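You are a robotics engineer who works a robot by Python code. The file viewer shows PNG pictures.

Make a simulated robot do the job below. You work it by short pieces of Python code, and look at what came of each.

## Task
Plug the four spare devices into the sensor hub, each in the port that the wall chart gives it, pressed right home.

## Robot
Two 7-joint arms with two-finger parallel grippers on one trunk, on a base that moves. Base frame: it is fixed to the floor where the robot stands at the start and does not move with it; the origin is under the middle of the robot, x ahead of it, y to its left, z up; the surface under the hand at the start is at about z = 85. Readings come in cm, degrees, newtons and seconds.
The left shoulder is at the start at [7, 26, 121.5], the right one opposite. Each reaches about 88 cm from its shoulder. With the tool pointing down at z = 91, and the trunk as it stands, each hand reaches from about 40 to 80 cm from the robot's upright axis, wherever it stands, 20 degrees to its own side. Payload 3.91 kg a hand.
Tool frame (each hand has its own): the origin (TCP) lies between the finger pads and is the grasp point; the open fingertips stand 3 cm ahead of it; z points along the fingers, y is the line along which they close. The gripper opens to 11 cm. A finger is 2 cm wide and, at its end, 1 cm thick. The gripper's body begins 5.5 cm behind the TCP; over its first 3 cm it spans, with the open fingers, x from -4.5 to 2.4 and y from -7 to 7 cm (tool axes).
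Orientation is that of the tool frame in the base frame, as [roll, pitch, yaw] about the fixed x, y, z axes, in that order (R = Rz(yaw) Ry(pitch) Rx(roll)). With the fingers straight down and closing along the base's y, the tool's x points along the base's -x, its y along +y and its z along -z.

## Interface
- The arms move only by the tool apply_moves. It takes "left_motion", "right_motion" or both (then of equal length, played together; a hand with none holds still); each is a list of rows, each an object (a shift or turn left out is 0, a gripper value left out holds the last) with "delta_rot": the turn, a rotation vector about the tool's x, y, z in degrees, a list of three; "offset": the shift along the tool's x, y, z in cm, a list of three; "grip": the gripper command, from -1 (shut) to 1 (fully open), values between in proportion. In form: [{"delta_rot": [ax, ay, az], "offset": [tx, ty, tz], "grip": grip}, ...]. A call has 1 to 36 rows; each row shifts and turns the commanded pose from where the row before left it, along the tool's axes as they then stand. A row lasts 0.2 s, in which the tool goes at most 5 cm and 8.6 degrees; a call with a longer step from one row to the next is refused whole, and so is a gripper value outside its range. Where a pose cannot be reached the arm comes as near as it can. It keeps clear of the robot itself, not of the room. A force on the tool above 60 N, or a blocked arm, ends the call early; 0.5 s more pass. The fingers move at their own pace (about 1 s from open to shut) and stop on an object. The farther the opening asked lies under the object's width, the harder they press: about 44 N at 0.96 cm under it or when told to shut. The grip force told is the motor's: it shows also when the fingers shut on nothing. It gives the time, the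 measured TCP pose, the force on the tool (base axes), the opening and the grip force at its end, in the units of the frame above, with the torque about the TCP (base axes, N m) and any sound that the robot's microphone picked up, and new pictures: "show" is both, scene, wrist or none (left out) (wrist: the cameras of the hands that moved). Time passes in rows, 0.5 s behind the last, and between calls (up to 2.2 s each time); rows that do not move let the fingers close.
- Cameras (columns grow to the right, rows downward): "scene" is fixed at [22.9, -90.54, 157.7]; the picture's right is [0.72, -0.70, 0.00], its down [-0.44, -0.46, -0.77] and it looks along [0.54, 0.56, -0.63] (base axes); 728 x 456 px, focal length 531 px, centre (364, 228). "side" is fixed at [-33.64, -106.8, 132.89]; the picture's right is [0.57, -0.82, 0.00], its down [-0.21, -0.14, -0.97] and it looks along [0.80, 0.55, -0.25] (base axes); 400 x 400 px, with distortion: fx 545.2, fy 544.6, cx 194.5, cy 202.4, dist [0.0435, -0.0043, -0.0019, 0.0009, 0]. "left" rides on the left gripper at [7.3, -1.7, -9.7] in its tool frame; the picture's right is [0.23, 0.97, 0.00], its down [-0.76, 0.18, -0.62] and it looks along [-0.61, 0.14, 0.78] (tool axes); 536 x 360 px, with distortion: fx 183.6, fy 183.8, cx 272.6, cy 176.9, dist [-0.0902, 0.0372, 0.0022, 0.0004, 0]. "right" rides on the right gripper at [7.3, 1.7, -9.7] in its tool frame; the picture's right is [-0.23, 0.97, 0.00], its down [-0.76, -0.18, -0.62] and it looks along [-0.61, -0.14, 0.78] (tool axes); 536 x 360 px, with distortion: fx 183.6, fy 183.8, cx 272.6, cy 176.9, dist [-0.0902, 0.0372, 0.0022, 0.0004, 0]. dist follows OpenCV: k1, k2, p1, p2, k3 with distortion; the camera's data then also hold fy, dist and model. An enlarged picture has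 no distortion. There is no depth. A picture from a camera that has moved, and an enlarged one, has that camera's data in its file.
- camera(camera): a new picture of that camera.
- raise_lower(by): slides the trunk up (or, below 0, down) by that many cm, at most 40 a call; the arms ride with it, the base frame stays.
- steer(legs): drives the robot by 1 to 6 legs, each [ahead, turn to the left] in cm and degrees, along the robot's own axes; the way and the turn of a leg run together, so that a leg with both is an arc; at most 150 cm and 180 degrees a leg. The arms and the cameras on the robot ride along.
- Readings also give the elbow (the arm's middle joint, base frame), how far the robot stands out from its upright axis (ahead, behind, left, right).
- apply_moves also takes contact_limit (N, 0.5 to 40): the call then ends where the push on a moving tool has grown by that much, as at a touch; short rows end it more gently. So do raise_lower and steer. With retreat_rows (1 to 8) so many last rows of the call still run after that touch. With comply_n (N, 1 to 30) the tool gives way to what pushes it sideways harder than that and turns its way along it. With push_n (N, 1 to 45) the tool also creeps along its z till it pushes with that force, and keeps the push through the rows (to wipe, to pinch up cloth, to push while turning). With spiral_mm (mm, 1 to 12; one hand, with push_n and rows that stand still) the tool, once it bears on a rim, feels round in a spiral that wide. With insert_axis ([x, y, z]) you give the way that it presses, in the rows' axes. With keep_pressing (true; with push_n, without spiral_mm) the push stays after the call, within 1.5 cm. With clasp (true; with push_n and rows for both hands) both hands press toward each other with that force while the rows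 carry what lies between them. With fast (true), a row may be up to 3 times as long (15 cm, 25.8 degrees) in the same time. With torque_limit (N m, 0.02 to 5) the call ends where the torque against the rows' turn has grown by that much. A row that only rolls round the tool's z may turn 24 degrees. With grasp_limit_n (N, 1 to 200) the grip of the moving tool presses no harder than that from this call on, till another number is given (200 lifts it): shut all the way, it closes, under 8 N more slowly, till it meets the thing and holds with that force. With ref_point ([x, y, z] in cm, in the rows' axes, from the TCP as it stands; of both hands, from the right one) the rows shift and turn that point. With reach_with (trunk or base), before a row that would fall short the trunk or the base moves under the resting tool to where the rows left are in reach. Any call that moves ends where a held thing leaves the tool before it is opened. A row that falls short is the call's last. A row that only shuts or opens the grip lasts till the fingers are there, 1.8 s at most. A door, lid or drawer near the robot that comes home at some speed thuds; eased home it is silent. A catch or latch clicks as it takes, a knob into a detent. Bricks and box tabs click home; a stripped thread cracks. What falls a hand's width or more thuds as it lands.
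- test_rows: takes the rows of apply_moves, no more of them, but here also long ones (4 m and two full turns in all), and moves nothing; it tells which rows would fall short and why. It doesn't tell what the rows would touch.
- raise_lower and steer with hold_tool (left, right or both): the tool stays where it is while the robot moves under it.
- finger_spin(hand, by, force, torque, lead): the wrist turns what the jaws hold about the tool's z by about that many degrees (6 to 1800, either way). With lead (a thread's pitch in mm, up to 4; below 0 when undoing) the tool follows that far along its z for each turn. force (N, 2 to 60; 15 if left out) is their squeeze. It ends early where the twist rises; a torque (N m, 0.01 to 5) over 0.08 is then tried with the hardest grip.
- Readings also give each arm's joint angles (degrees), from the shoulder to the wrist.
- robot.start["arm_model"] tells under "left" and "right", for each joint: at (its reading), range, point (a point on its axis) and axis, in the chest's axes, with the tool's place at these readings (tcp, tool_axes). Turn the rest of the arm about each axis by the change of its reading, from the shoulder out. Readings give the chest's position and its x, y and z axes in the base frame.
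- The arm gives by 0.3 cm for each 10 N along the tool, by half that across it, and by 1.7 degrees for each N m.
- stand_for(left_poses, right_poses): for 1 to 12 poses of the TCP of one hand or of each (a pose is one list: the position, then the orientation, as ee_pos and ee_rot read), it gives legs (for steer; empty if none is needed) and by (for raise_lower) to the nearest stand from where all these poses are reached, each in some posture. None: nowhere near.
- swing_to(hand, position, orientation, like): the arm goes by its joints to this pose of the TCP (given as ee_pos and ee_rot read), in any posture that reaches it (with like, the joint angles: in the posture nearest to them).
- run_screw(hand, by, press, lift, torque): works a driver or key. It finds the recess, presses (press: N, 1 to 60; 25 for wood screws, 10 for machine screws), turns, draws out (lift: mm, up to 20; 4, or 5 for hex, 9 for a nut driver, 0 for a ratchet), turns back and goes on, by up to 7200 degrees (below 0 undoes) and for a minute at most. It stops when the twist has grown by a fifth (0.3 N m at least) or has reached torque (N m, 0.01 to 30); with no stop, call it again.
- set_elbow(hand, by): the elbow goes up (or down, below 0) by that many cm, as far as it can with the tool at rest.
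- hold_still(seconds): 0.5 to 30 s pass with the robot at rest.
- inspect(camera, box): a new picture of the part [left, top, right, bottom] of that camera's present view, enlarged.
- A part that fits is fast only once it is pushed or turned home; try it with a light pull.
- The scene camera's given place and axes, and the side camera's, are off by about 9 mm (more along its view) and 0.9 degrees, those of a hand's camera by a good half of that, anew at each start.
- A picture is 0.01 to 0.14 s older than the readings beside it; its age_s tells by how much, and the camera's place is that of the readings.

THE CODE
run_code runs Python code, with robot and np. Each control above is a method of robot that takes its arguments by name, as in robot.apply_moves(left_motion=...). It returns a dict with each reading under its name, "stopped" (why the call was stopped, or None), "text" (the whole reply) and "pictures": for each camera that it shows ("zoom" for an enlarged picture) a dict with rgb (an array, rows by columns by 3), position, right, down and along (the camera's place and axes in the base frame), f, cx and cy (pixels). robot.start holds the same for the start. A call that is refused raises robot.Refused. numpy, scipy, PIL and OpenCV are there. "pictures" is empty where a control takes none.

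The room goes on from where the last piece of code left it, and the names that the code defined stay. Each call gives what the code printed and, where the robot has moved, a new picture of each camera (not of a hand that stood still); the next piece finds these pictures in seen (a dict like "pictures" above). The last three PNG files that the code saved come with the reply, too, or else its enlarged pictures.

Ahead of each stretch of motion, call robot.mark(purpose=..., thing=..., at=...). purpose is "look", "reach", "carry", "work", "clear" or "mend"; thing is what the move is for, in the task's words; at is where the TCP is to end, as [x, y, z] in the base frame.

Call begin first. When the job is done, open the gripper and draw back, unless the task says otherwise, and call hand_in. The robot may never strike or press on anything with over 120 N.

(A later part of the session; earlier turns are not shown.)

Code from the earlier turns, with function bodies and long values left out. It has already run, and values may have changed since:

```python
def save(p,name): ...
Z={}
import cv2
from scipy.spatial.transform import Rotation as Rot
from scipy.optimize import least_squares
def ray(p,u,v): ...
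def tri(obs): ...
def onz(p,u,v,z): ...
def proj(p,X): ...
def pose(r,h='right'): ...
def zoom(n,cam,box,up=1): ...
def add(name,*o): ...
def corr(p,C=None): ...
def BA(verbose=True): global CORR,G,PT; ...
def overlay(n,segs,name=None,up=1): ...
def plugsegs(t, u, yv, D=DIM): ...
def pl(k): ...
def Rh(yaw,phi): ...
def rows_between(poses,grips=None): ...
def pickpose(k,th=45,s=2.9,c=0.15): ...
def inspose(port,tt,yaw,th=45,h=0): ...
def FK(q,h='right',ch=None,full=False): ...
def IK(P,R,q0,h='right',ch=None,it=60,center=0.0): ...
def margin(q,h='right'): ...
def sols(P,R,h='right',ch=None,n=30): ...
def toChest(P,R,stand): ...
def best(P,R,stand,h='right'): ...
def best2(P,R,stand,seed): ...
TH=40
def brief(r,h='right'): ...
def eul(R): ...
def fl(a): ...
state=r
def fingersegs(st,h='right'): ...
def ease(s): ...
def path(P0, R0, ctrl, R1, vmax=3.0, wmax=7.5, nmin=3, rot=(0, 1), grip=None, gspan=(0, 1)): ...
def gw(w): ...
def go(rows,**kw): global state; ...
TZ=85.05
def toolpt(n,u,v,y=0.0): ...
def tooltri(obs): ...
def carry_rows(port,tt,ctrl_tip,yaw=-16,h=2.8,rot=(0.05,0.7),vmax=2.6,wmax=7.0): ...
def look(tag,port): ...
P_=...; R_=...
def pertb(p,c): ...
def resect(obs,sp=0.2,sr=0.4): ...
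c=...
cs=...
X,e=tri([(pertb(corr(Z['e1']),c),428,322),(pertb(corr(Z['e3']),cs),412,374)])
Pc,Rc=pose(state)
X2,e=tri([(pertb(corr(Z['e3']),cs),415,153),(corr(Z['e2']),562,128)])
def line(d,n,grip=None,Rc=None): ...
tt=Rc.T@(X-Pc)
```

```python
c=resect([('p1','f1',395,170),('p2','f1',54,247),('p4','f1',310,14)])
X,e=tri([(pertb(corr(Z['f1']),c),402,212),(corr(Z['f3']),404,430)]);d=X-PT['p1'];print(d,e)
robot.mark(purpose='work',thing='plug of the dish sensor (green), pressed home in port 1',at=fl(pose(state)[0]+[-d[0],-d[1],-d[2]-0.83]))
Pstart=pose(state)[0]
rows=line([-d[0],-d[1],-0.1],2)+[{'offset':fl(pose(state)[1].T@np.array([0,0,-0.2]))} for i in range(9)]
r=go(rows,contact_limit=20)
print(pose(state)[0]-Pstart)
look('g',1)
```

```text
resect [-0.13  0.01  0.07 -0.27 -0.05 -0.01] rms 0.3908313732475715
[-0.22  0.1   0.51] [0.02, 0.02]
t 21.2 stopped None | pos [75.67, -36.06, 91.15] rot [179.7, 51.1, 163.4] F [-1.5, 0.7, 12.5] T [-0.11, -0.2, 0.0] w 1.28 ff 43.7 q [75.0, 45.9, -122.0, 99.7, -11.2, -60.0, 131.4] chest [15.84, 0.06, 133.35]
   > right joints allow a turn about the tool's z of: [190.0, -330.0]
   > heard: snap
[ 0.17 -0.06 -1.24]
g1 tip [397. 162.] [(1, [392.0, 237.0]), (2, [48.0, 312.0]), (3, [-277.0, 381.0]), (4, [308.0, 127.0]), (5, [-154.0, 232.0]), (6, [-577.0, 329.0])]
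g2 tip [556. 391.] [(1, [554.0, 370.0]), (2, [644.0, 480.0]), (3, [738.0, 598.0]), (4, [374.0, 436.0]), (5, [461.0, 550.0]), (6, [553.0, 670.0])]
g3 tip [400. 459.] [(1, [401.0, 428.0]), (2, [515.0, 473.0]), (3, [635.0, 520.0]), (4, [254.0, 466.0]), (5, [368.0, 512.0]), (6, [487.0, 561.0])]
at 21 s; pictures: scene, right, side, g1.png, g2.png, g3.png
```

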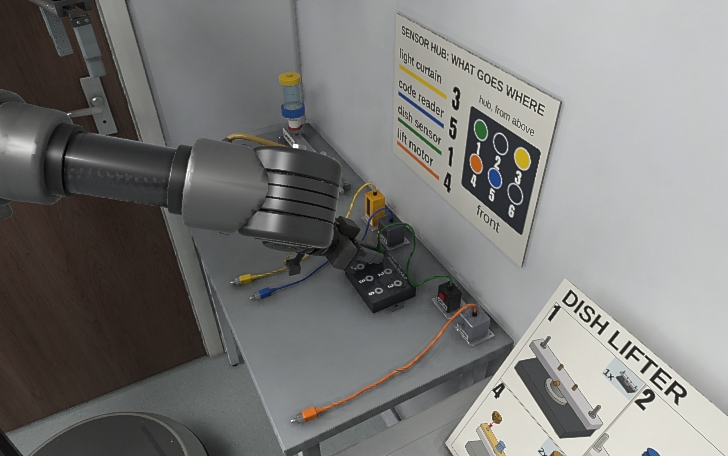

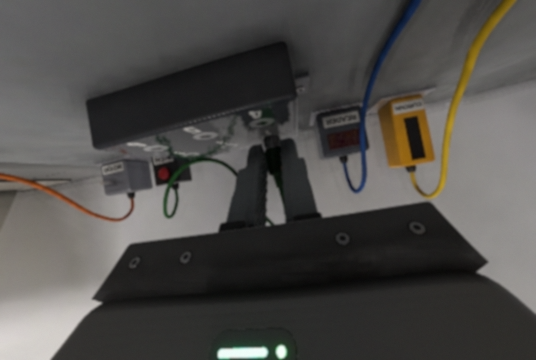

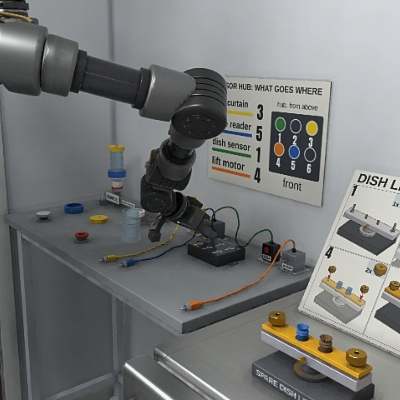

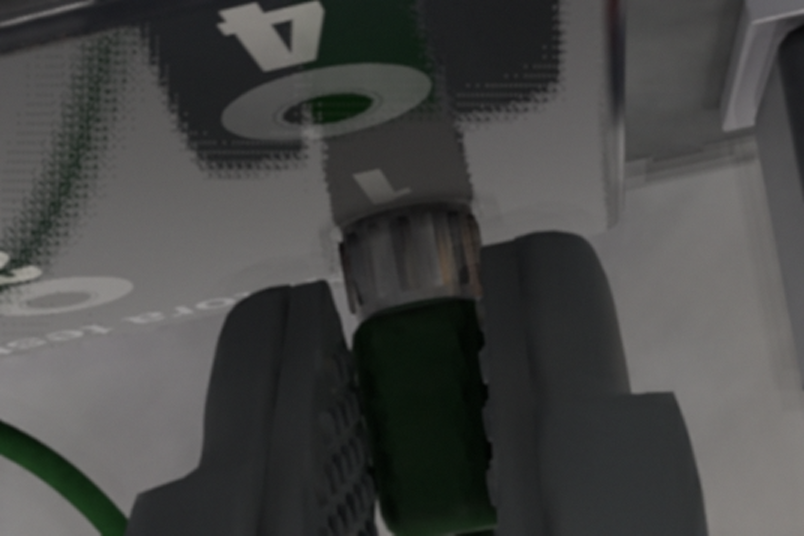

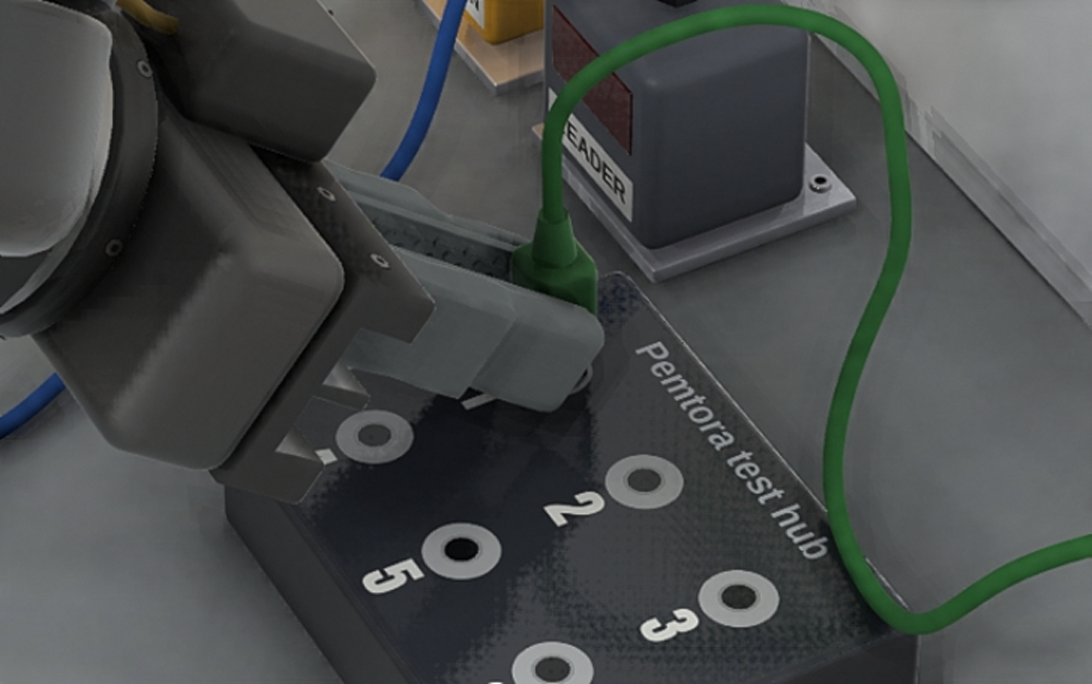

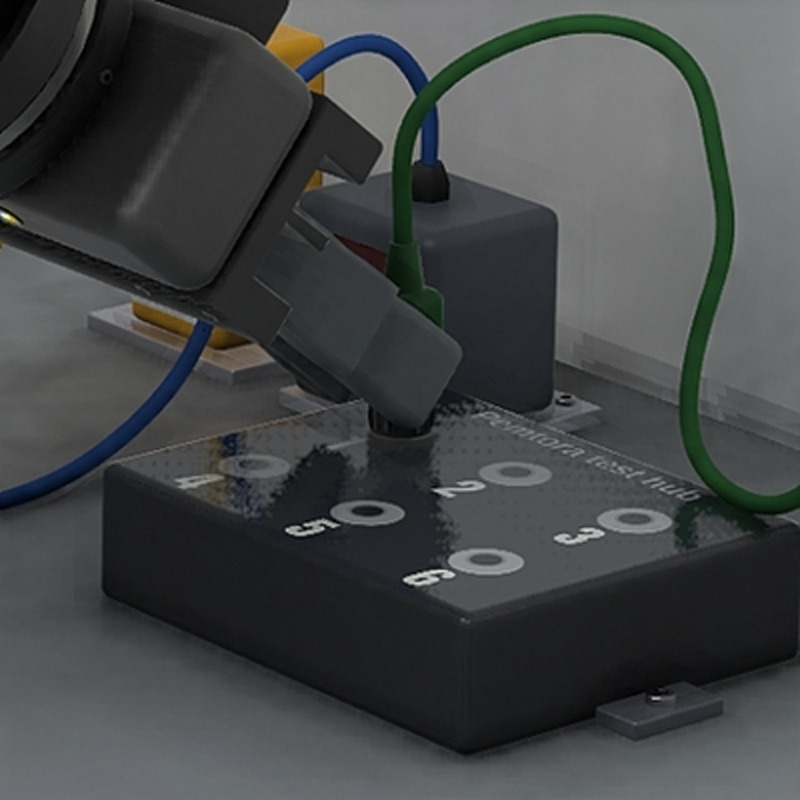

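```python
X2,e=tri([(corr(Z['g3']),401,245),(corr(Z['g2']),554,215)]);print(X2-PT['p1'],e)
zoom('g4','side',[203,238,223,254],2)
zoom('g5','right',[252,118,288,146],2)
t=PT['p1']+[0,0,-0.83];yv=Rh(-16,0)[:,1]
overlay('g4',plugsegs(t,np.array([0,0,1.]),yv))
```

```text
[0.05 0.1  3.96] [0.03, 0.03]
at 21 s; pictures: g4.png, g5.png, g4_ov.png
```

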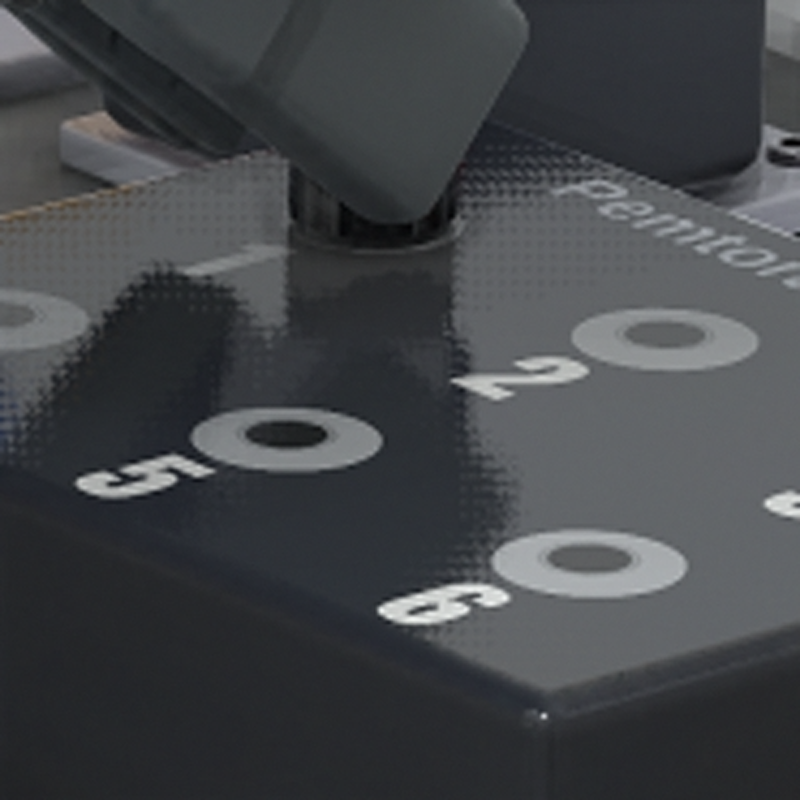

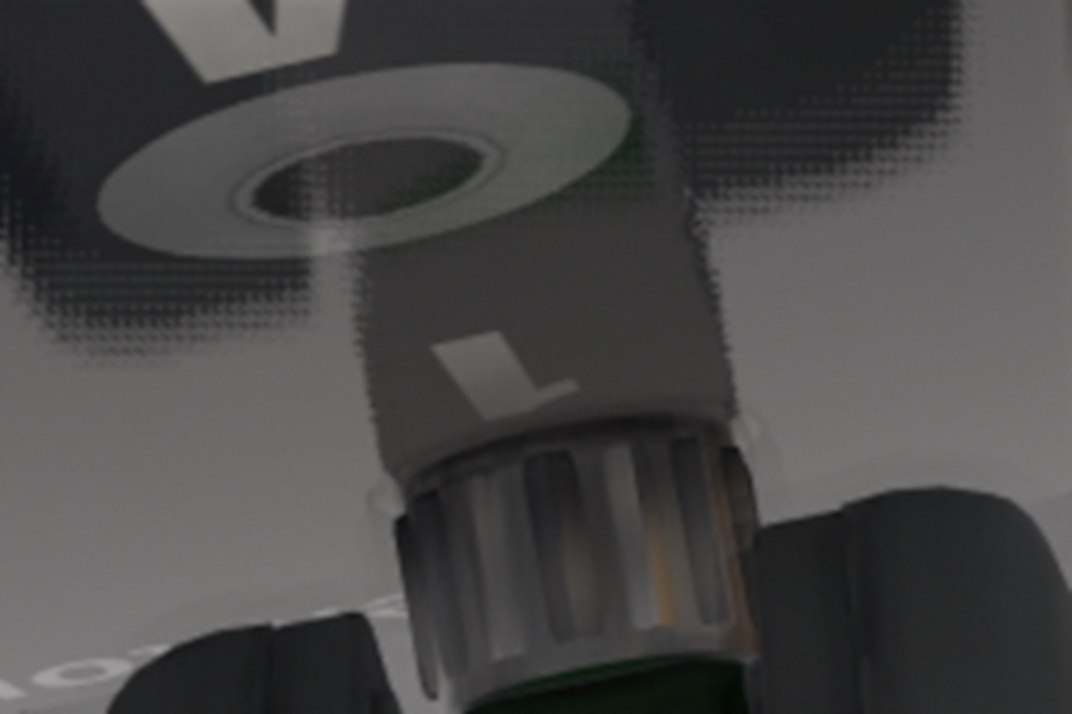

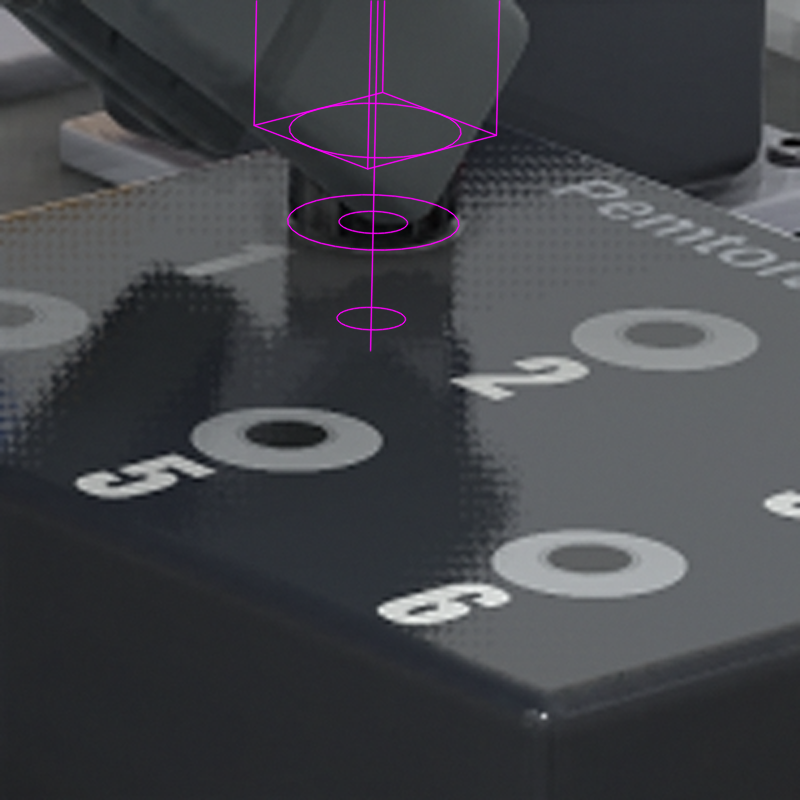

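```python
r=go(line([0,0,0.85],3)+[{},{}])
zoom('h2','scene',[340,225,430,295],1.5);zoom('h3','side',[180,210,246,276],2);zoom('g5','right',[252,118,288,146],1.5)
```

```text
t 22.3 stopped None | pos [75.68, -36.15, 91.22] rot [179.6, 49.8, 163.8] F [-0.4, 2.5, -6.1] T [0.1, 0.19, 0.04] w 1.28 ff 44.0 q [75.1, 46.5, -120.3, 100.2, -14.2, -59.0, 132.3] chest [16.2, -0.08, 133.35]
   > right joints allow a turn about the tool's z of: [190.0, -330.0]
at 22 s; pictures: scene, side, h2.png, h3.png, g5.png
```

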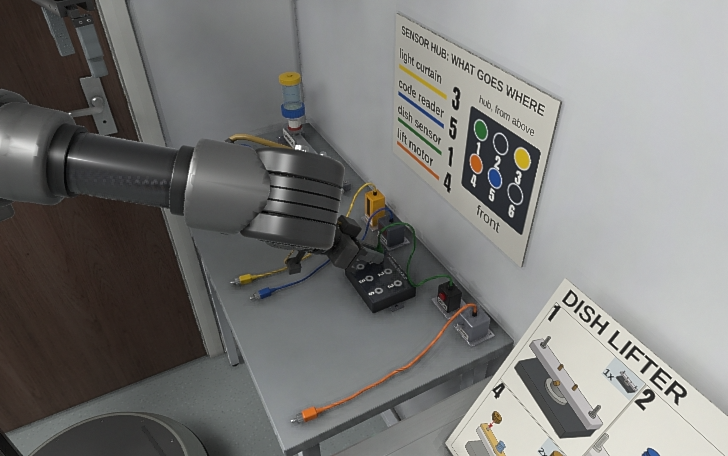

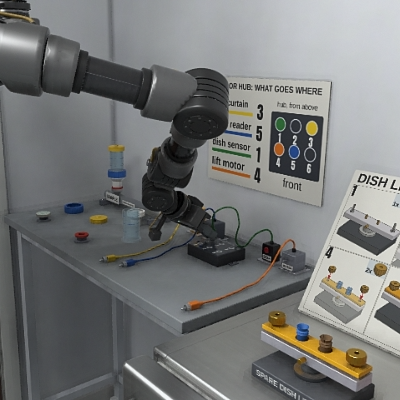

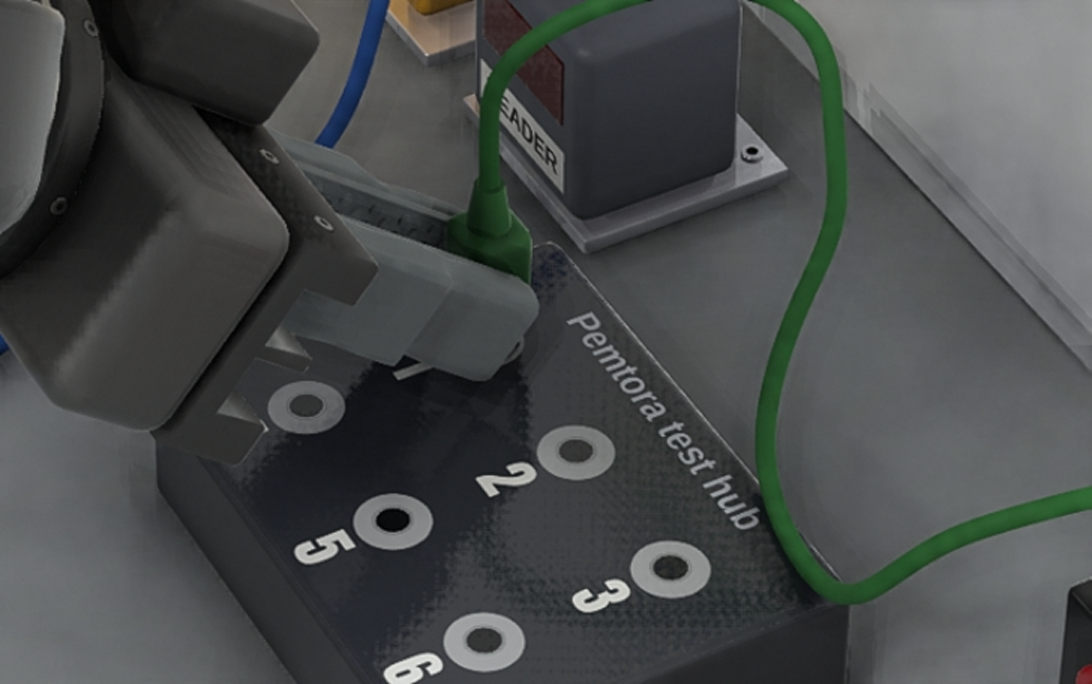

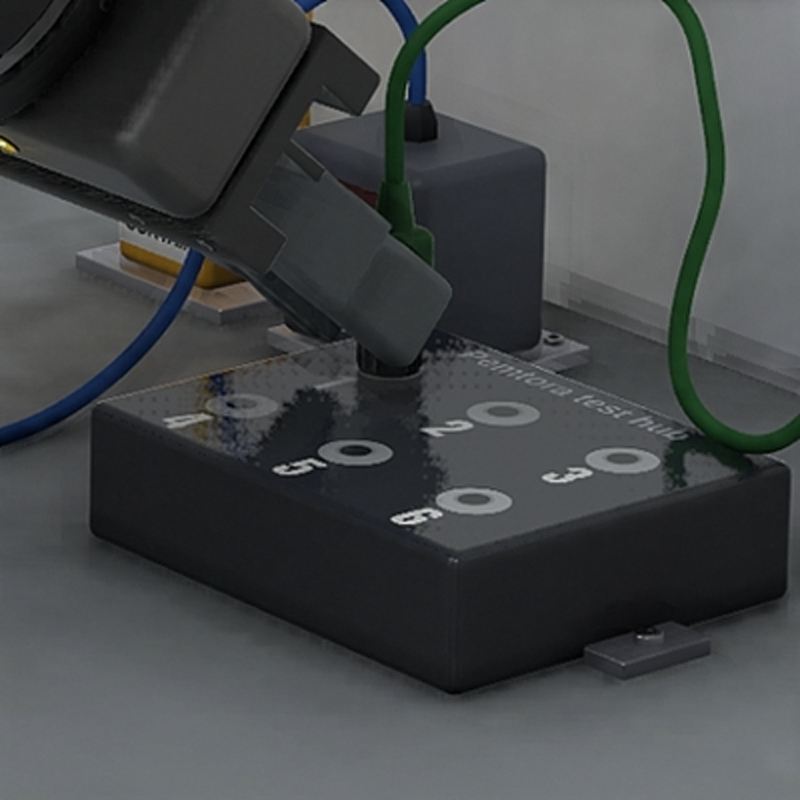

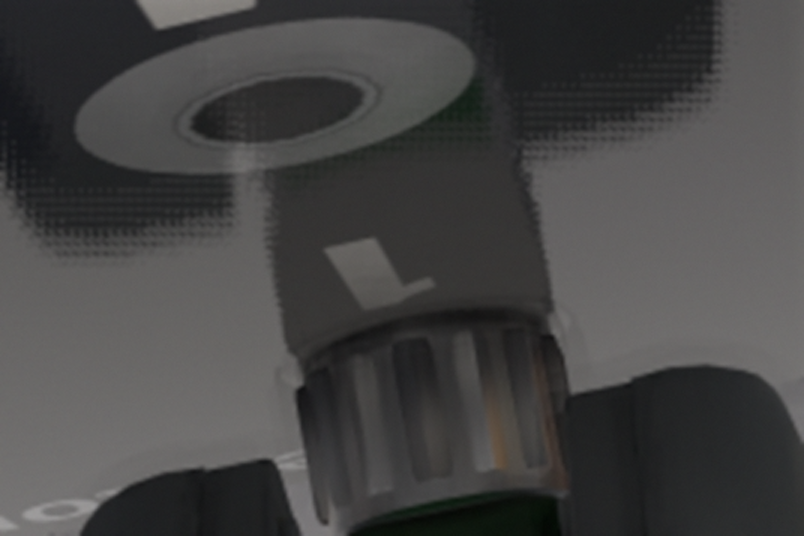

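```python
HP=[(x,y,z) for x in(-4.5,2.4) for y in(-7,0,7) for z in(-5.5,-8.5)]+[(x,y,-13) for x in(-5,5) for y in(-5,5)]+[(7.3+a,1.7+b,-10.5+c) for a in(-2.5,2.5) for b in(-2.5,2.5) for c in(-2.5,2)]+[(x,y,3) for x in(-1,1) for y in(-3,3)]
HP=np.array(HP,float)
def clear(ps):
    db=9e9;dz=9e9
    for p,R_ in ps:
        W=p+HP@R_.T
        dr=np.maximum(np.hypot(W[:,0]-73.9,W[:,1]+13.8)-2.6,0);dh=np.maximum(W[:,2]-92.8,0)
        db=min(db,np.hypot(dr,dh).min());dz=min(dz,W[:-4,2].min()-TZ)
    return round(db,1),round(dz,1)
def leave_rows(k,w=3.2,ctrl=([0,0,8],[0,0,8]),rot=(0.15,0.85),gwid=4.0,dlat=0):
    Pc,Rc=pose(state)
    P,R,t_,a_=pickpose(k,TH,s=3.0,c=0.2)
    Pg=P+[0,0,0.7]+R[:,1]*dlat
    z=Rc[:,2]
    rows,ps=path(Pc,Rc,[Pc-z*7,Pc-z*8+np.array(ctrl[0])*0.5,Pg+ctrl[1],Pg+[0,0,6],Pg],R,vmax=3.0,wmax=7.5,rot=rot,grip=(gw(w),gw(gwid)),gspan=(0.3,0.6))
    return rows,ps,P
rows,ps,P=leave_rows('y')
for p,R_ in ps: print((p+3*R_[:,2]).round(1),(p-19*R_[:,2]).round(1))
print(len(rows),clear(ps),robot.test_rows(right_motion=rows)['text'])
```

```text
[ 77.9 -36.8  89.3] [ 61.7 -32.2 103.5]
[ 77.3 -36.6  89.8] [ 61.1 -32.1 104. ]
[ 76.  -36.2  91.1] [ 59.8 -31.6 105.3]
[ 74.1 -35.3  92.8] [ 58.3 -30.9 107.5]
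[ 72.5 -34.4  93.6] [ 58.3 -30.4 109.9]
[ 71.1 -33.3  94. ] [ 58.8 -29.9 111.9]
[ 69.8 -32.3  94.2] [ 59.4 -29.5 113.4]
[ 68.5 -31.2  94.3] [ 60.3 -29.1 114.6]
[ 67.1 -30.   94.3] [ 61.2 -28.7 115.4]
[ 65.9 -28.9  94.2] [ 62.3 -28.4 115.9]
[ 64.6 -27.7  94. ] [ 63.4 -28.1 116. ]
[ 63.3 -26.6  93.8] [ 64.6 -27.8 115.7]
[ 62.1 -25.4  93.5] [ 65.7 -27.6 115.1]
[ 61.  -24.3  93.1] [ 66.9 -27.4 114. ]
[ 59.9 -23.3  92.6] [ 68.  -27.2 112.6]
[ 58.8 -22.3  91.9] [ 69.1 -27.1 110.8]
[ 58.  -21.4  90.9] [ 70.1 -27.  108.4]
[ 57.4 -20.8  88.8] [ 70.3 -26.8 105.7]
[ 57.4 -20.8  87.2] [ 70.2 -26.7 104. ]
[ 57.4 -20.8  86.6] [ 70.2 -26.7 103.4]
19 (np.float64(3.8), np.float64(4.2)) right hand would fall short: row 8 (row 8: joint 5, 7 at its end (1 is at the shoulder); short by 1.6 cm and 7.0 degrees; another posture of the arm reaches the last pose; with reach_with the robot looks for a place from which the rows are in reach)
at 22 s; pictures: scene, side
```

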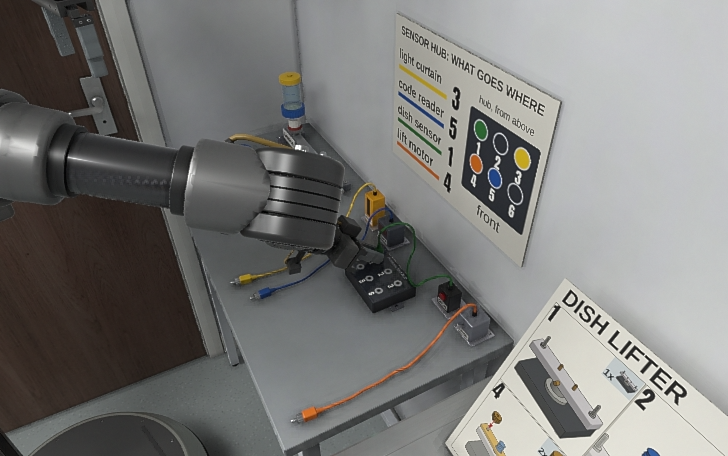

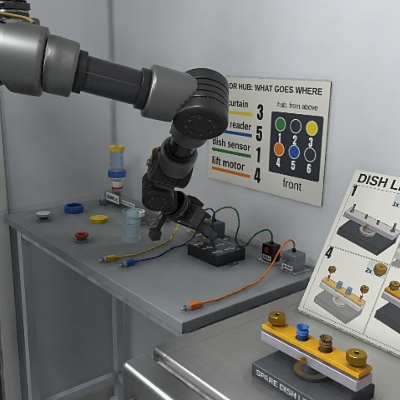

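```python
for c0,c1,rot in [([0,0,8],[0,0,8],(0.05,0.7)),([0,0,8],[0,0,8],(0.25,0.95)),([0,0,16],[0,0,14],(0.1,0.8)),([0,0,8],[8,-8,8],(0.1,0.7)),([0,-6,8],[4,-12,8],(0.1,0.7)),([0,0,2],[0,0,4],(0.1,0.8)),([0,0,8],[10,-6,10],(0.08,0.6))]:
    rows,ps,P=leave_rows('y',ctrl=(c0,c1),rot=rot)
    print(c0,c1,rot,len(rows),clear(ps),robot.test_rows(right_motion=rows)['text'][:150])
ch=np.array(state['chest position'])
rows,ps,P=leave_rows('y');q=np.array(state['right_joint angles'])
for p,R_ in ps:
    q,e=IK(p,R_,q,ch=ch,it=10,center=2);print(q.round(0),round(e,2))
```

```text
[0, 0, 8] [0, 0, 8] (0.05, 0.7) 19 (np.float64(3.8), np.float64(4.2)) every row is in reach
[0, 0, 8] [0, 0, 8] (0.25, 0.95) 19 (np.float64(3.8), np.float64(4.2)) right hand would fall short: row 10, 11, 12, 13, 14, 15, 16, 17, 18 (row 10: joint 6 at its end (1 is at the shoulder); short by 1.3 cm and 7.0 degree
[0, 0, 16] [0, 0, 14] (0.1, 0.8) 20 (np.float64(3.8), np.float64(4.2)) right hand would fall short: row 8 (row 8: joint 5, 7 at its end (1 is at the shoulder); short by 0.9 cm and 3.0 degrees; another posture of the arm r
[0, 0, 8] [8, -8, 8] (0.1, 0.7) 20 (np.float64(3.8), np.float64(4.2)) every row is in reach
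[0, -6, 8] [4, -12, 8] (0.1, 0.7) 20 (np.float64(3.8), np.float64(4.2)) every row is in reach
[0, 0, 2] [0, 0, 4] (0.1, 0.8) 19 (np.float64(3.8), np.float64(4.2)) every row is in reach
[0, 0, 8] [10, -6, 10] (0.08, 0.6) 21 (np.float64(3.8), np.float64(4.2)) every row is in reach
[  72.   48. -116.  100.  -13.  -59.  128.] 0.0
[  69.   49. -111.  102.  -14.  -61.  125.] 0.0
[  67.   51. -106.  106.  -17.  -64.  124.] 0.0
[ 63.  53. -96. 112. -32. -66. 132.] 0.0
[ 60.  50. -83. 113. -61. -63. 151.] 0.0
[ 62.  48. -80. 114. -76. -56. 164.] 0.0
[ 67.  46. -83. 114. -81. -47. 171.] 0.0
[ 71.  45. -86. 113. -82. -38. 172.] 0.7
[ 74.  44. -88. 112. -83. -30. 172.] 1.19
[ 76.  43. -89. 110. -82. -22. 172.] 1.3
[ 77.  42. -91. 107. -82. -14. 172.] 1.18
[ 78.  40. -92. 104. -81.  -7. 172.] 0.9
[ 79.  39. -94. 101. -80.   0. 172.] 0.49
[ 79.  37. -97.  97. -79.   8. 172.] 0.0
[ 79.  35. -99.  92. -78.  15. 170.] 0.0
[  78.   32. -101.   87.  -78.   22.  167.] 0.0
[  77.   29. -104.   80.  -78.   29.  163.] 0.0
[  75.   27. -106.   75.  -77.   31.  161.] 0.0
[  74.   26. -108.   73.  -76.   31.  159.] 0.0
[  73.   25. -108.   72.  -75.   31.  159.] 0.0
at 22 s; pictures: scene, side
```

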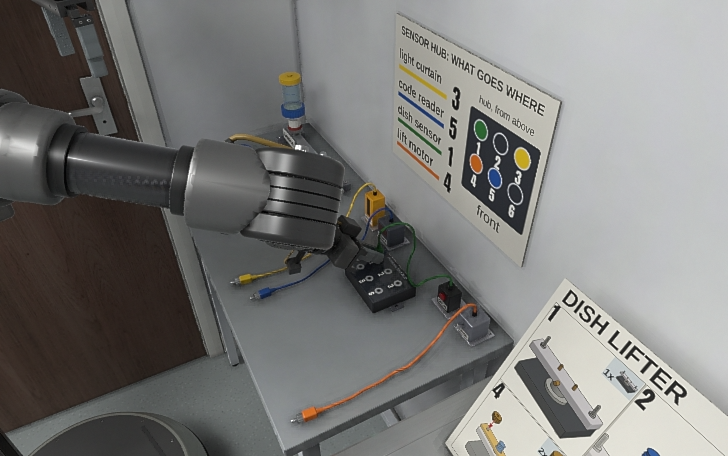

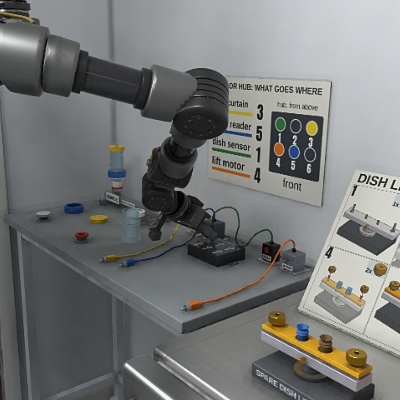

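```python
def release(name,relax,w=3.0,back=4.0):
    Pc,Rc=pose(state);d=-Rc[:,2]*back+[0,0,0.5]
    robot.mark(purpose='clear',thing=name,at=fl(Pc+d))
    rows=[{'offset':fl(Rc.T@np.array([0,0,-relax])),'grip':gw(w)},{'grip':gw(w)}]+line(d,4)
    return go(rows)
def reach_rows(k,c1=(8,-8,8),rot=(0.0,0.65),w=3.0,gwid=4.0,c0=3):
    Pc,Rc=pose(state)
    P,R,t_,a_=pickpose(k,TH,s=3.0,c=0.2);Pg=P+[0,0,0.7]
    rows,ps=path(Pc,Rc,[Pc-Rc[:,2]*c0+[0,0,3],Pg+c1,Pg+[0,0,6],Pg],R,vmax=3.0,wmax=7.5,rot=rot,grip=(gw(w),gw(gwid)),gspan=(0.3,0.6))
    return rows,ps,P
release('plug of the dish sensor (green)',0.28)
for c1,rot in [((8,-8,8),(0.0,0.65)),((10,-8,10),(0,0.55)),((4,-12,8),(0,0.6)),((10,-12,8),(0,0.5))]:
    rows,ps,P=reach_rows('y',c1,rot);t=robot.test_rows(right_motion=rows)['text'];print(len(rows),clear(ps),t[:150])
    if t.startswith('every'): break
if t.startswith('every') and clear(ps)[0]>3:
    robot.mark(purpose='reach',thing='plug of the light curtain (yellow)',at=fl(P))
    go(rows)
    def lookpick(tag,k):
        X=PT[k+'t']*0.5+PT[k+'e']*0.5+[0,0,0.7]
        zoom(tag+'1','right',[215,110,335,200],1.5)
        for c,n,hw,hh,up in [('scene',tag+'2',40,30,1.5),('side',tag+'3',28,28,2)]:
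            p=dict(robot.camera(camera=c)['pictures'][c]);p['cam']=c
            u,v=proj(corr(p),X);zoom(n,c,[u-hw,v-hh,u+hw,v+hh],up)
        for i in '123': overlay(tag+i,fingersegs(state)+plugsegs(*pl(k)))
    lookpick('i','y')
```

```text
t 23.9 stopped None | pos [72.87, -35.14, 94.2] rot [179.9, 50.2, 164.0] F [0.2, -0.2, 0.2] T [-0.01, 0.0, 0.03] w 2.98 ff 0.0 q [76.0, 49.6, -117.7, 109.3, -20.5, -65.2, 135.5] chest [16.03, -0.02, 133.55]
   > right joints allow a turn about the tool's z of: [190.0, -330.0]
19 (np.float64(3.8), np.float64(5.2)) every row is in reach
t 28.1 stopped None | pos [59.2, -21.9, 88.79] rot [-180.0, -40.2, 154.8] F [0.1, 0.7, 0.2] T [-0.01, -0.01, 0.0] w 3.98 ff 0.0 q [75.9, 25.0, -115.0, 72.6, -68.8, 35.0, 161.3] chest [16.18, 0.03, 133.73]
   > right joints allow a turn about the tool's z of: [10.0, -350.0]
at 28 s; pictures: scene, right, side, i1_ov.png, i2_ov.png, i3_ov.png
```

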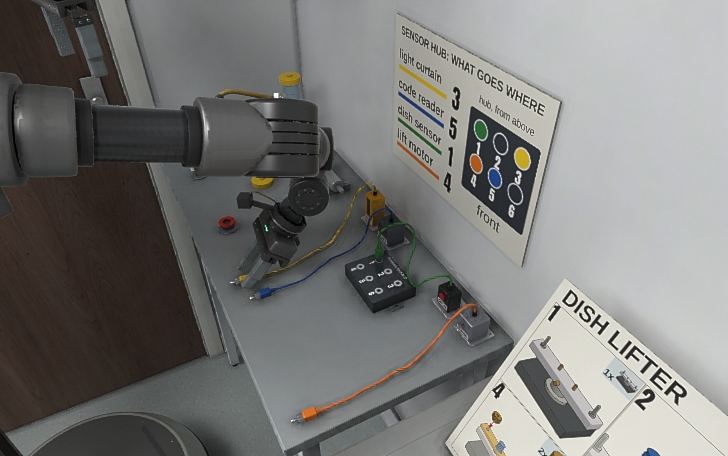

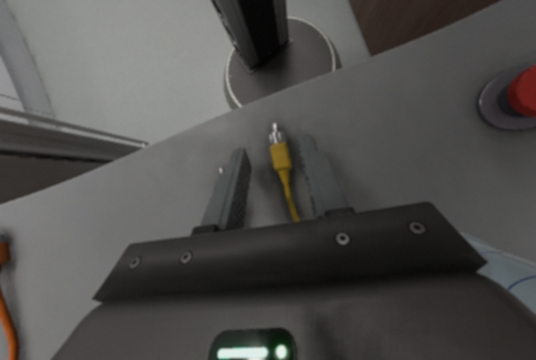

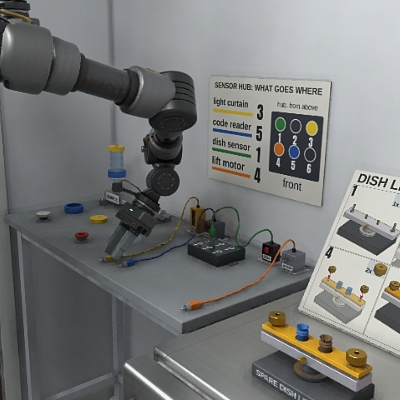

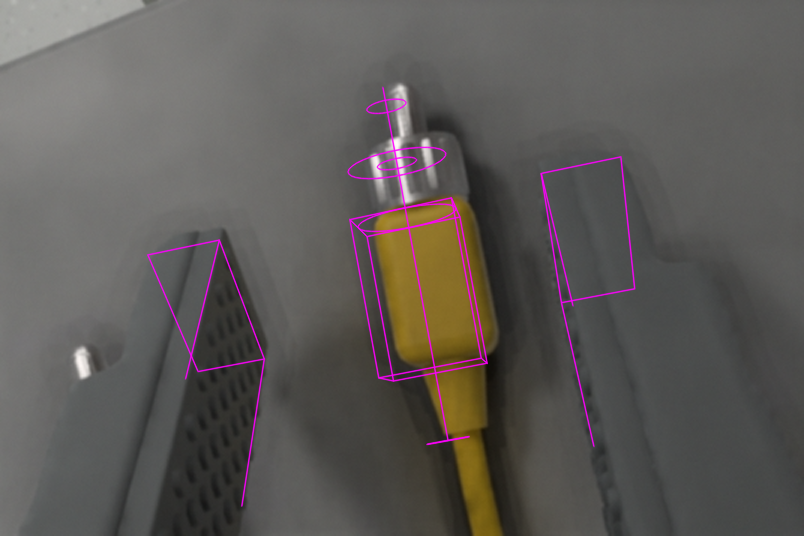

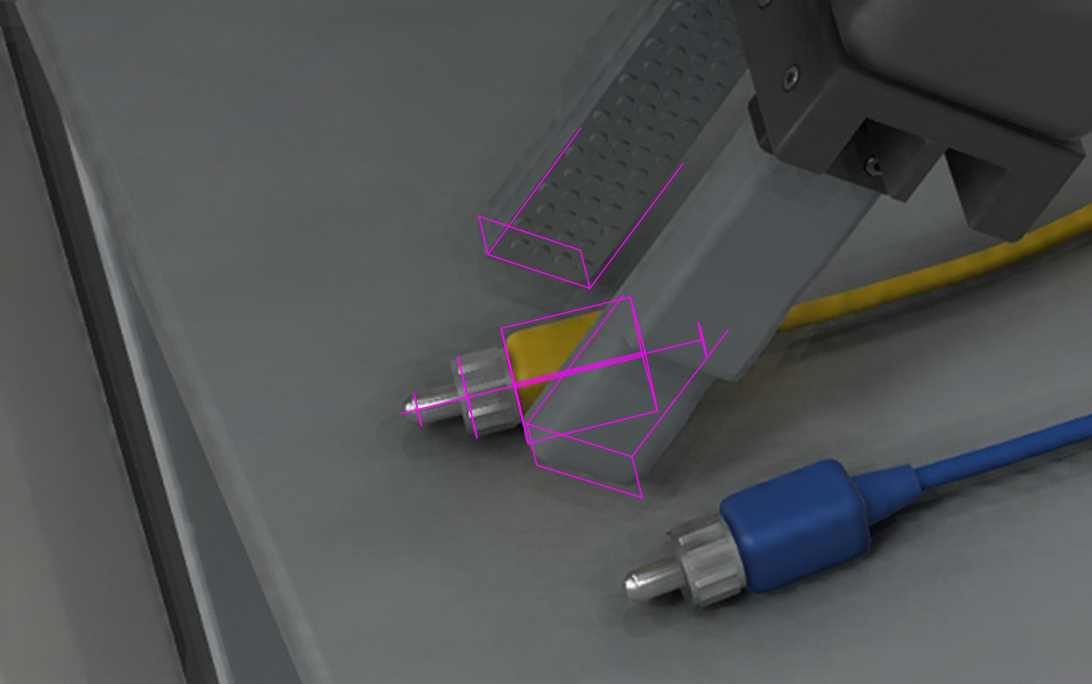

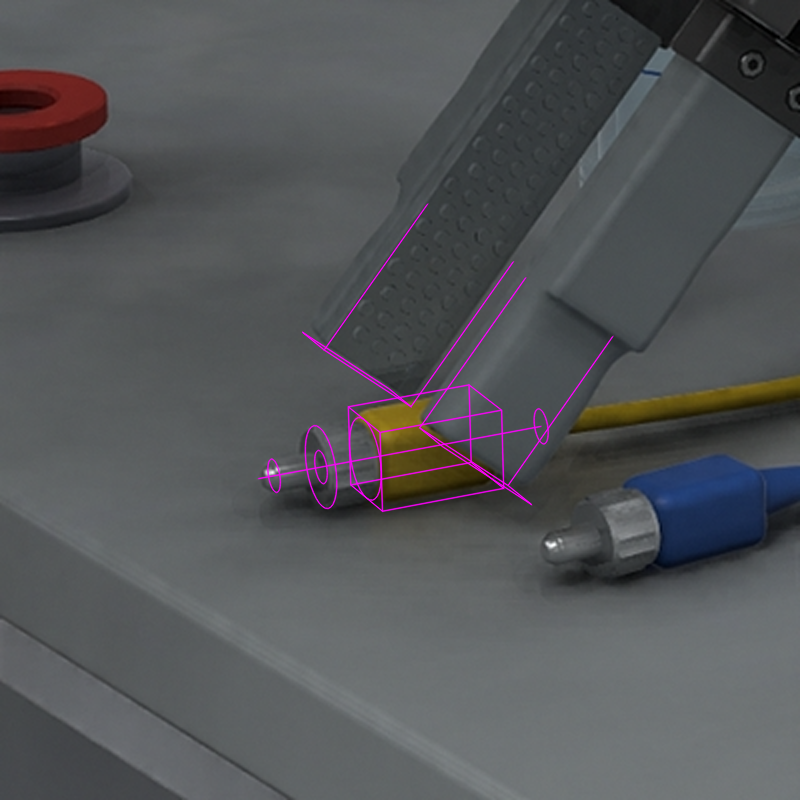

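```python
def grasp(k,dlat,dlong,dz):
    Pc,Rc=pose(state);u=pl(k)[1]
    o=Rc.T@(Rc[:,1]*dlat+u*dlong+np.array([0,0,dz]))
    return go([{'offset':fl(o/2),'grip':gw(3.2)},{'offset':fl(o/2),'grip':gw(2.4)},{'grip':-1},{}],contact_limit=6)
def lookheld(tag,k):
    X=PT[k+'t']*0.5+PT[k+'e']*0.5+[0,0,0.7]
    zoom(tag+'1','right',[215,110,335,200],1.5)
    for c,n,hw,hh,up in [('scene',tag+'2',40,30,1.5),('side',tag+'3',28,28,2)]:
        p=dict(robot.camera(camera=c)['pictures'][c]);p['cam']=c
        u,v=proj(corr(p),X);zoom(n,c,[u-hw,v-hh,u+hw,v+hh],up)
grasp('y',0.28,-0.1,-0.6)
lookheld('j','y')
```

```text
t 29.6 stopped None | pos [59.2, -21.38, 88.18] rot [-180.0, -40.2, 154.8] F [0.2, 0.8, 0.0] T [0.0, 0.01, 0.0] w 1.25 ff 43.9 q [75.2, 24.2, -115.2, 71.3, -68.5, 35.1, 160.9] chest [16.19, 0.04, 133.73]
   > right joints allow a turn about the tool's z of: [10.0, -350.0]
at 30 s; pictures: scene, right, side, j1.png, j2.png, j3.png
```

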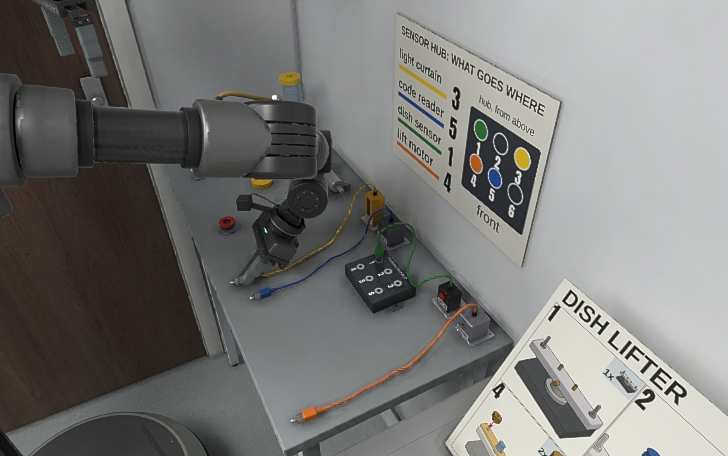

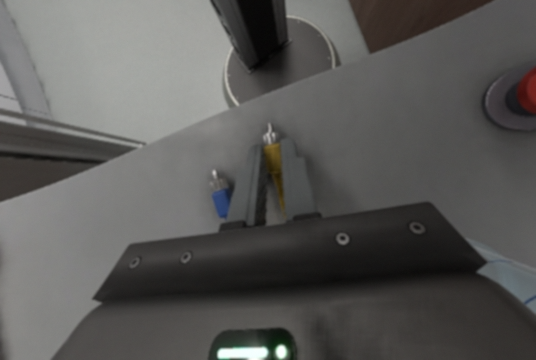

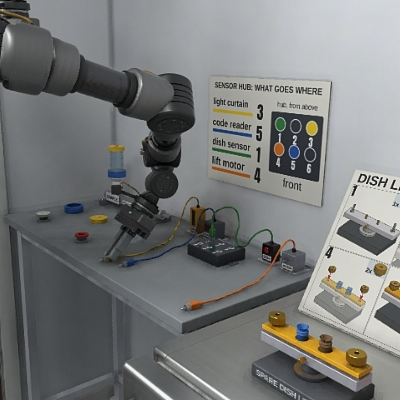

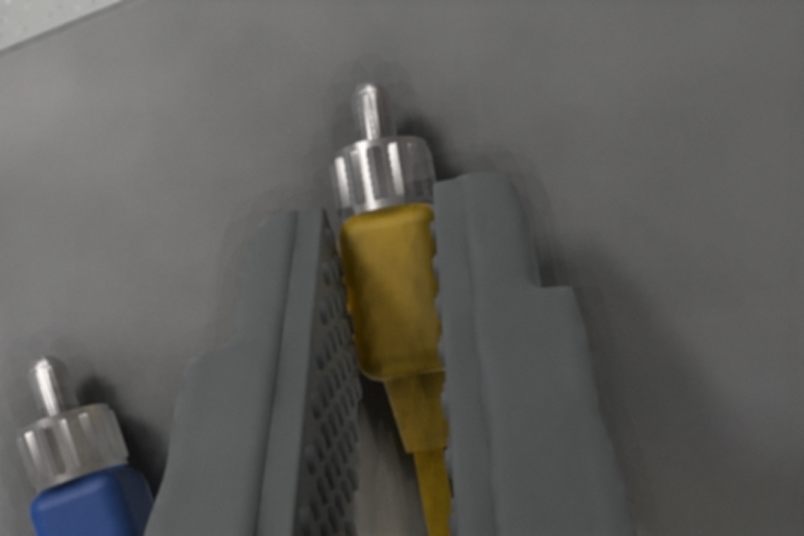

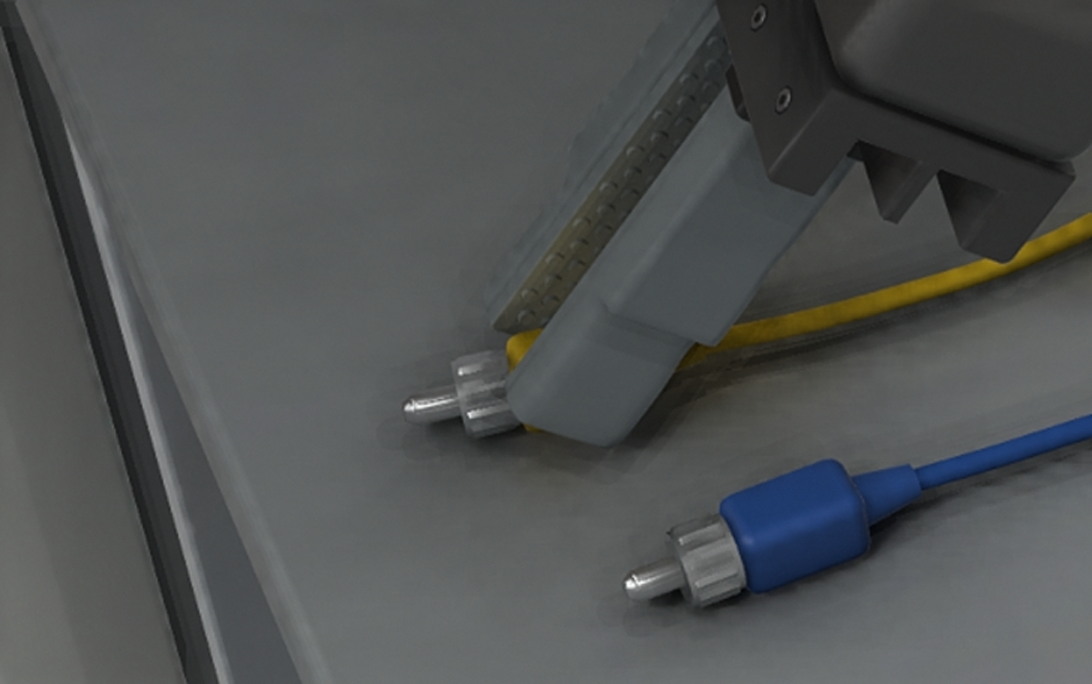

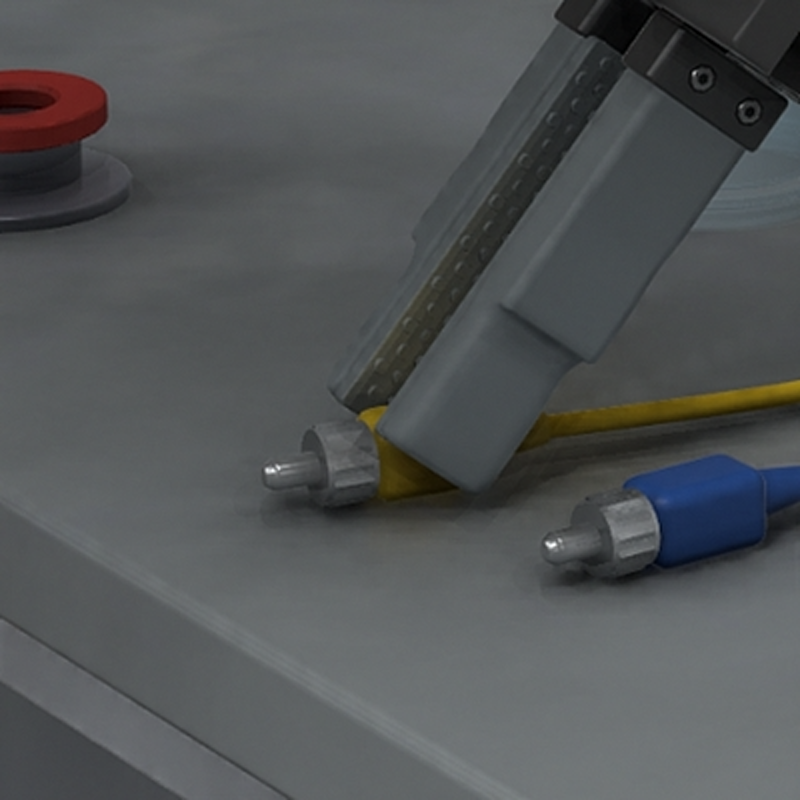

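```python
zoom('k2','scene',[340,175,480,320],1);zoom('k3','side',[180,185,280,275],2)
def mask(p,col):
    hsv=cv2.cvtColor(p['rgb'],cv2.COLOR_RGB2HSV);h,s,v=[hsv[...,i].astype(int) for i in range(3)]
    lo,hi={'g':(45,80),'y':(20,32),'b':(100,118),'o':(5,17)}[col]
    return (h>=lo)&(h<=hi)&(s>120)&(v>25)
def carve(ns,col,box=((66,92),(-58,-18),(85,104)),st=0.2):
    g=np.stack(np.meshgrid(*[np.arange(a,b,st) for a,b in box],indexing='ij'),-1).reshape(-1,3)
    for n in ns:
        p=corr(Z[n]);m=mask(p,col);d=g-p['position'];z=d@p['along']
        u=np.round(p['f']*(d@p['right'])/z+p['cx']).astype(int);v=np.round(p['f']*(d@p['down'])/z+p['cy']).astype(int)
        ok=(u>=0)&(v>=0)&(u<m.shape[1])&(v<m.shape[0]);ok[ok]=m[v[ok],u[ok]];g=g[ok]
    return g
def thin(g,r=1.5):
    out=[]
    while len(g):
        d=np.linalg.norm(g-g[0],axis=1);out.append(g[d<r].mean(0));g=g[d>=r]
    return np.array(out)
gg=thin(carve(['k2','k3'],'g'));print(gg[np.argsort(-gg[:,1])].round(1))
```

```text
[[ 90.2 -29.1  85.4]
 [ 91.3 -29.2  85.1]
 [ 90.6 -29.7  85.7]
 [ 89.2 -29.7  86.2]
 [ 89.7 -30.3  86.6]
 [ 88.  -30.4  87. ]
 [ 87.  -31.   87.8]
 [ 86.1 -31.7  88.7]
 [ 85.1 -32.4  89.6]
 [ 84.  -33.1  90.5]
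 [ 82.8 -33.9  91.4]
 [ 81.4 -34.1  87.8]
 [ 80.9 -34.3  88.4]
 [ 81.7 -34.6  92.3]
 [ 80.1 -35.   89.4]
 [ 80.3 -35.1  88.3]
 [ 80.5 -35.3  93. ]
 [ 79.7 -35.6  89.6]
 [ 79.3 -35.9  88.9]
 [ 79.5 -36.1  93.8]
 [ 78.8 -36.2  90. ]
 [ 78.7 -36.4  92.3]
 [ 78.  -36.9  89.5]
 [ 78.  -36.9  93.4]
 [ 77.8 -37.   90.9]
 [ 78.6 -37.   94.8]
 [ 80.  -37.4  95.6]
 [ 77.5 -37.6  95.2]
 [ 76.9 -37.6  91.7]
 [ 77.1 -37.7  90.4]
 [ 79.4 -37.8  96. ]
 [ 81.2 -38.   95.9]
 [ 76.3 -38.   92.8]
 [ 76.2 -38.3  91.4]
 [ 80.6 -38.5  96.3]
 [ 76.4 -38.5  96. ]
 [ 75.5 -38.7  92.5]
 [ 85.6 -39.3  87.5]
 [ 75.3 -39.6  96.7]
 [ 81.8 -39.6  96.4]
 [ 85.1 -39.8  88.8]
 [ 84.5 -40.1  88.2]
 [ 82.6 -40.1  95.9]
 [ 74.3 -40.6  97.4]
 [ 83.9 -40.7  89.4]
 [ 83.2 -40.8  88.6]
 [ 82.7 -41.   95.3]
 [ 83.3 -41.3  90.6]
 [ 83.  -41.4  93.6]
 [ 82.6 -41.5  90.1]
 [ 81.9 -41.5  88.9]
 [ 73.3 -41.6  98. ]
 [ 82.2 -41.9  94. ]
 [ 82.5 -41.9  92.1]
 [ 81.7 -42.2  91.2]
 [ 81.  -42.2  89.9]
 [ 80.3 -42.5  88.9]
 [ 72.1 -42.5  98.5]
 [ 81.3 -42.7  92.5]
 [ 79.7 -43.   90.4]
 [ 80.3 -43.   91.7]
 [ 79.1 -43.3  88.7]
 [ 79.8 -43.5  92.7]
 [ 71.2 -43.6  99. ]
 [ 78.9 -43.9  92.3]
 [ 78.2 -44.5  88.3]
 [ 77.9 -44.6  93.1]
 [ 70.2 -44.6  99.6]
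 [ 69.3 -45.5 100. ]
 [ 77.5 -45.8  88.4]
 [ 77.  -47.3  89.3]
 [ 76.6 -48.4  90.7]
 [ 76.3 -49.2  91.8]
 [ 77.2 -49.3  91.9]
 [ 77.2 -50.4  93. ]
 [ 78.2 -51.3  93.5]
 [ 80.  -51.8  92.6]
 [ 81.1 -51.9  90.6]
 [ 79.4 -51.9  93.1]
 [ 80.3 -52.3  91.5]
 [ 79.4 -52.5  92.5]]
at 30 s; pictures: k2.png, k3.png
```

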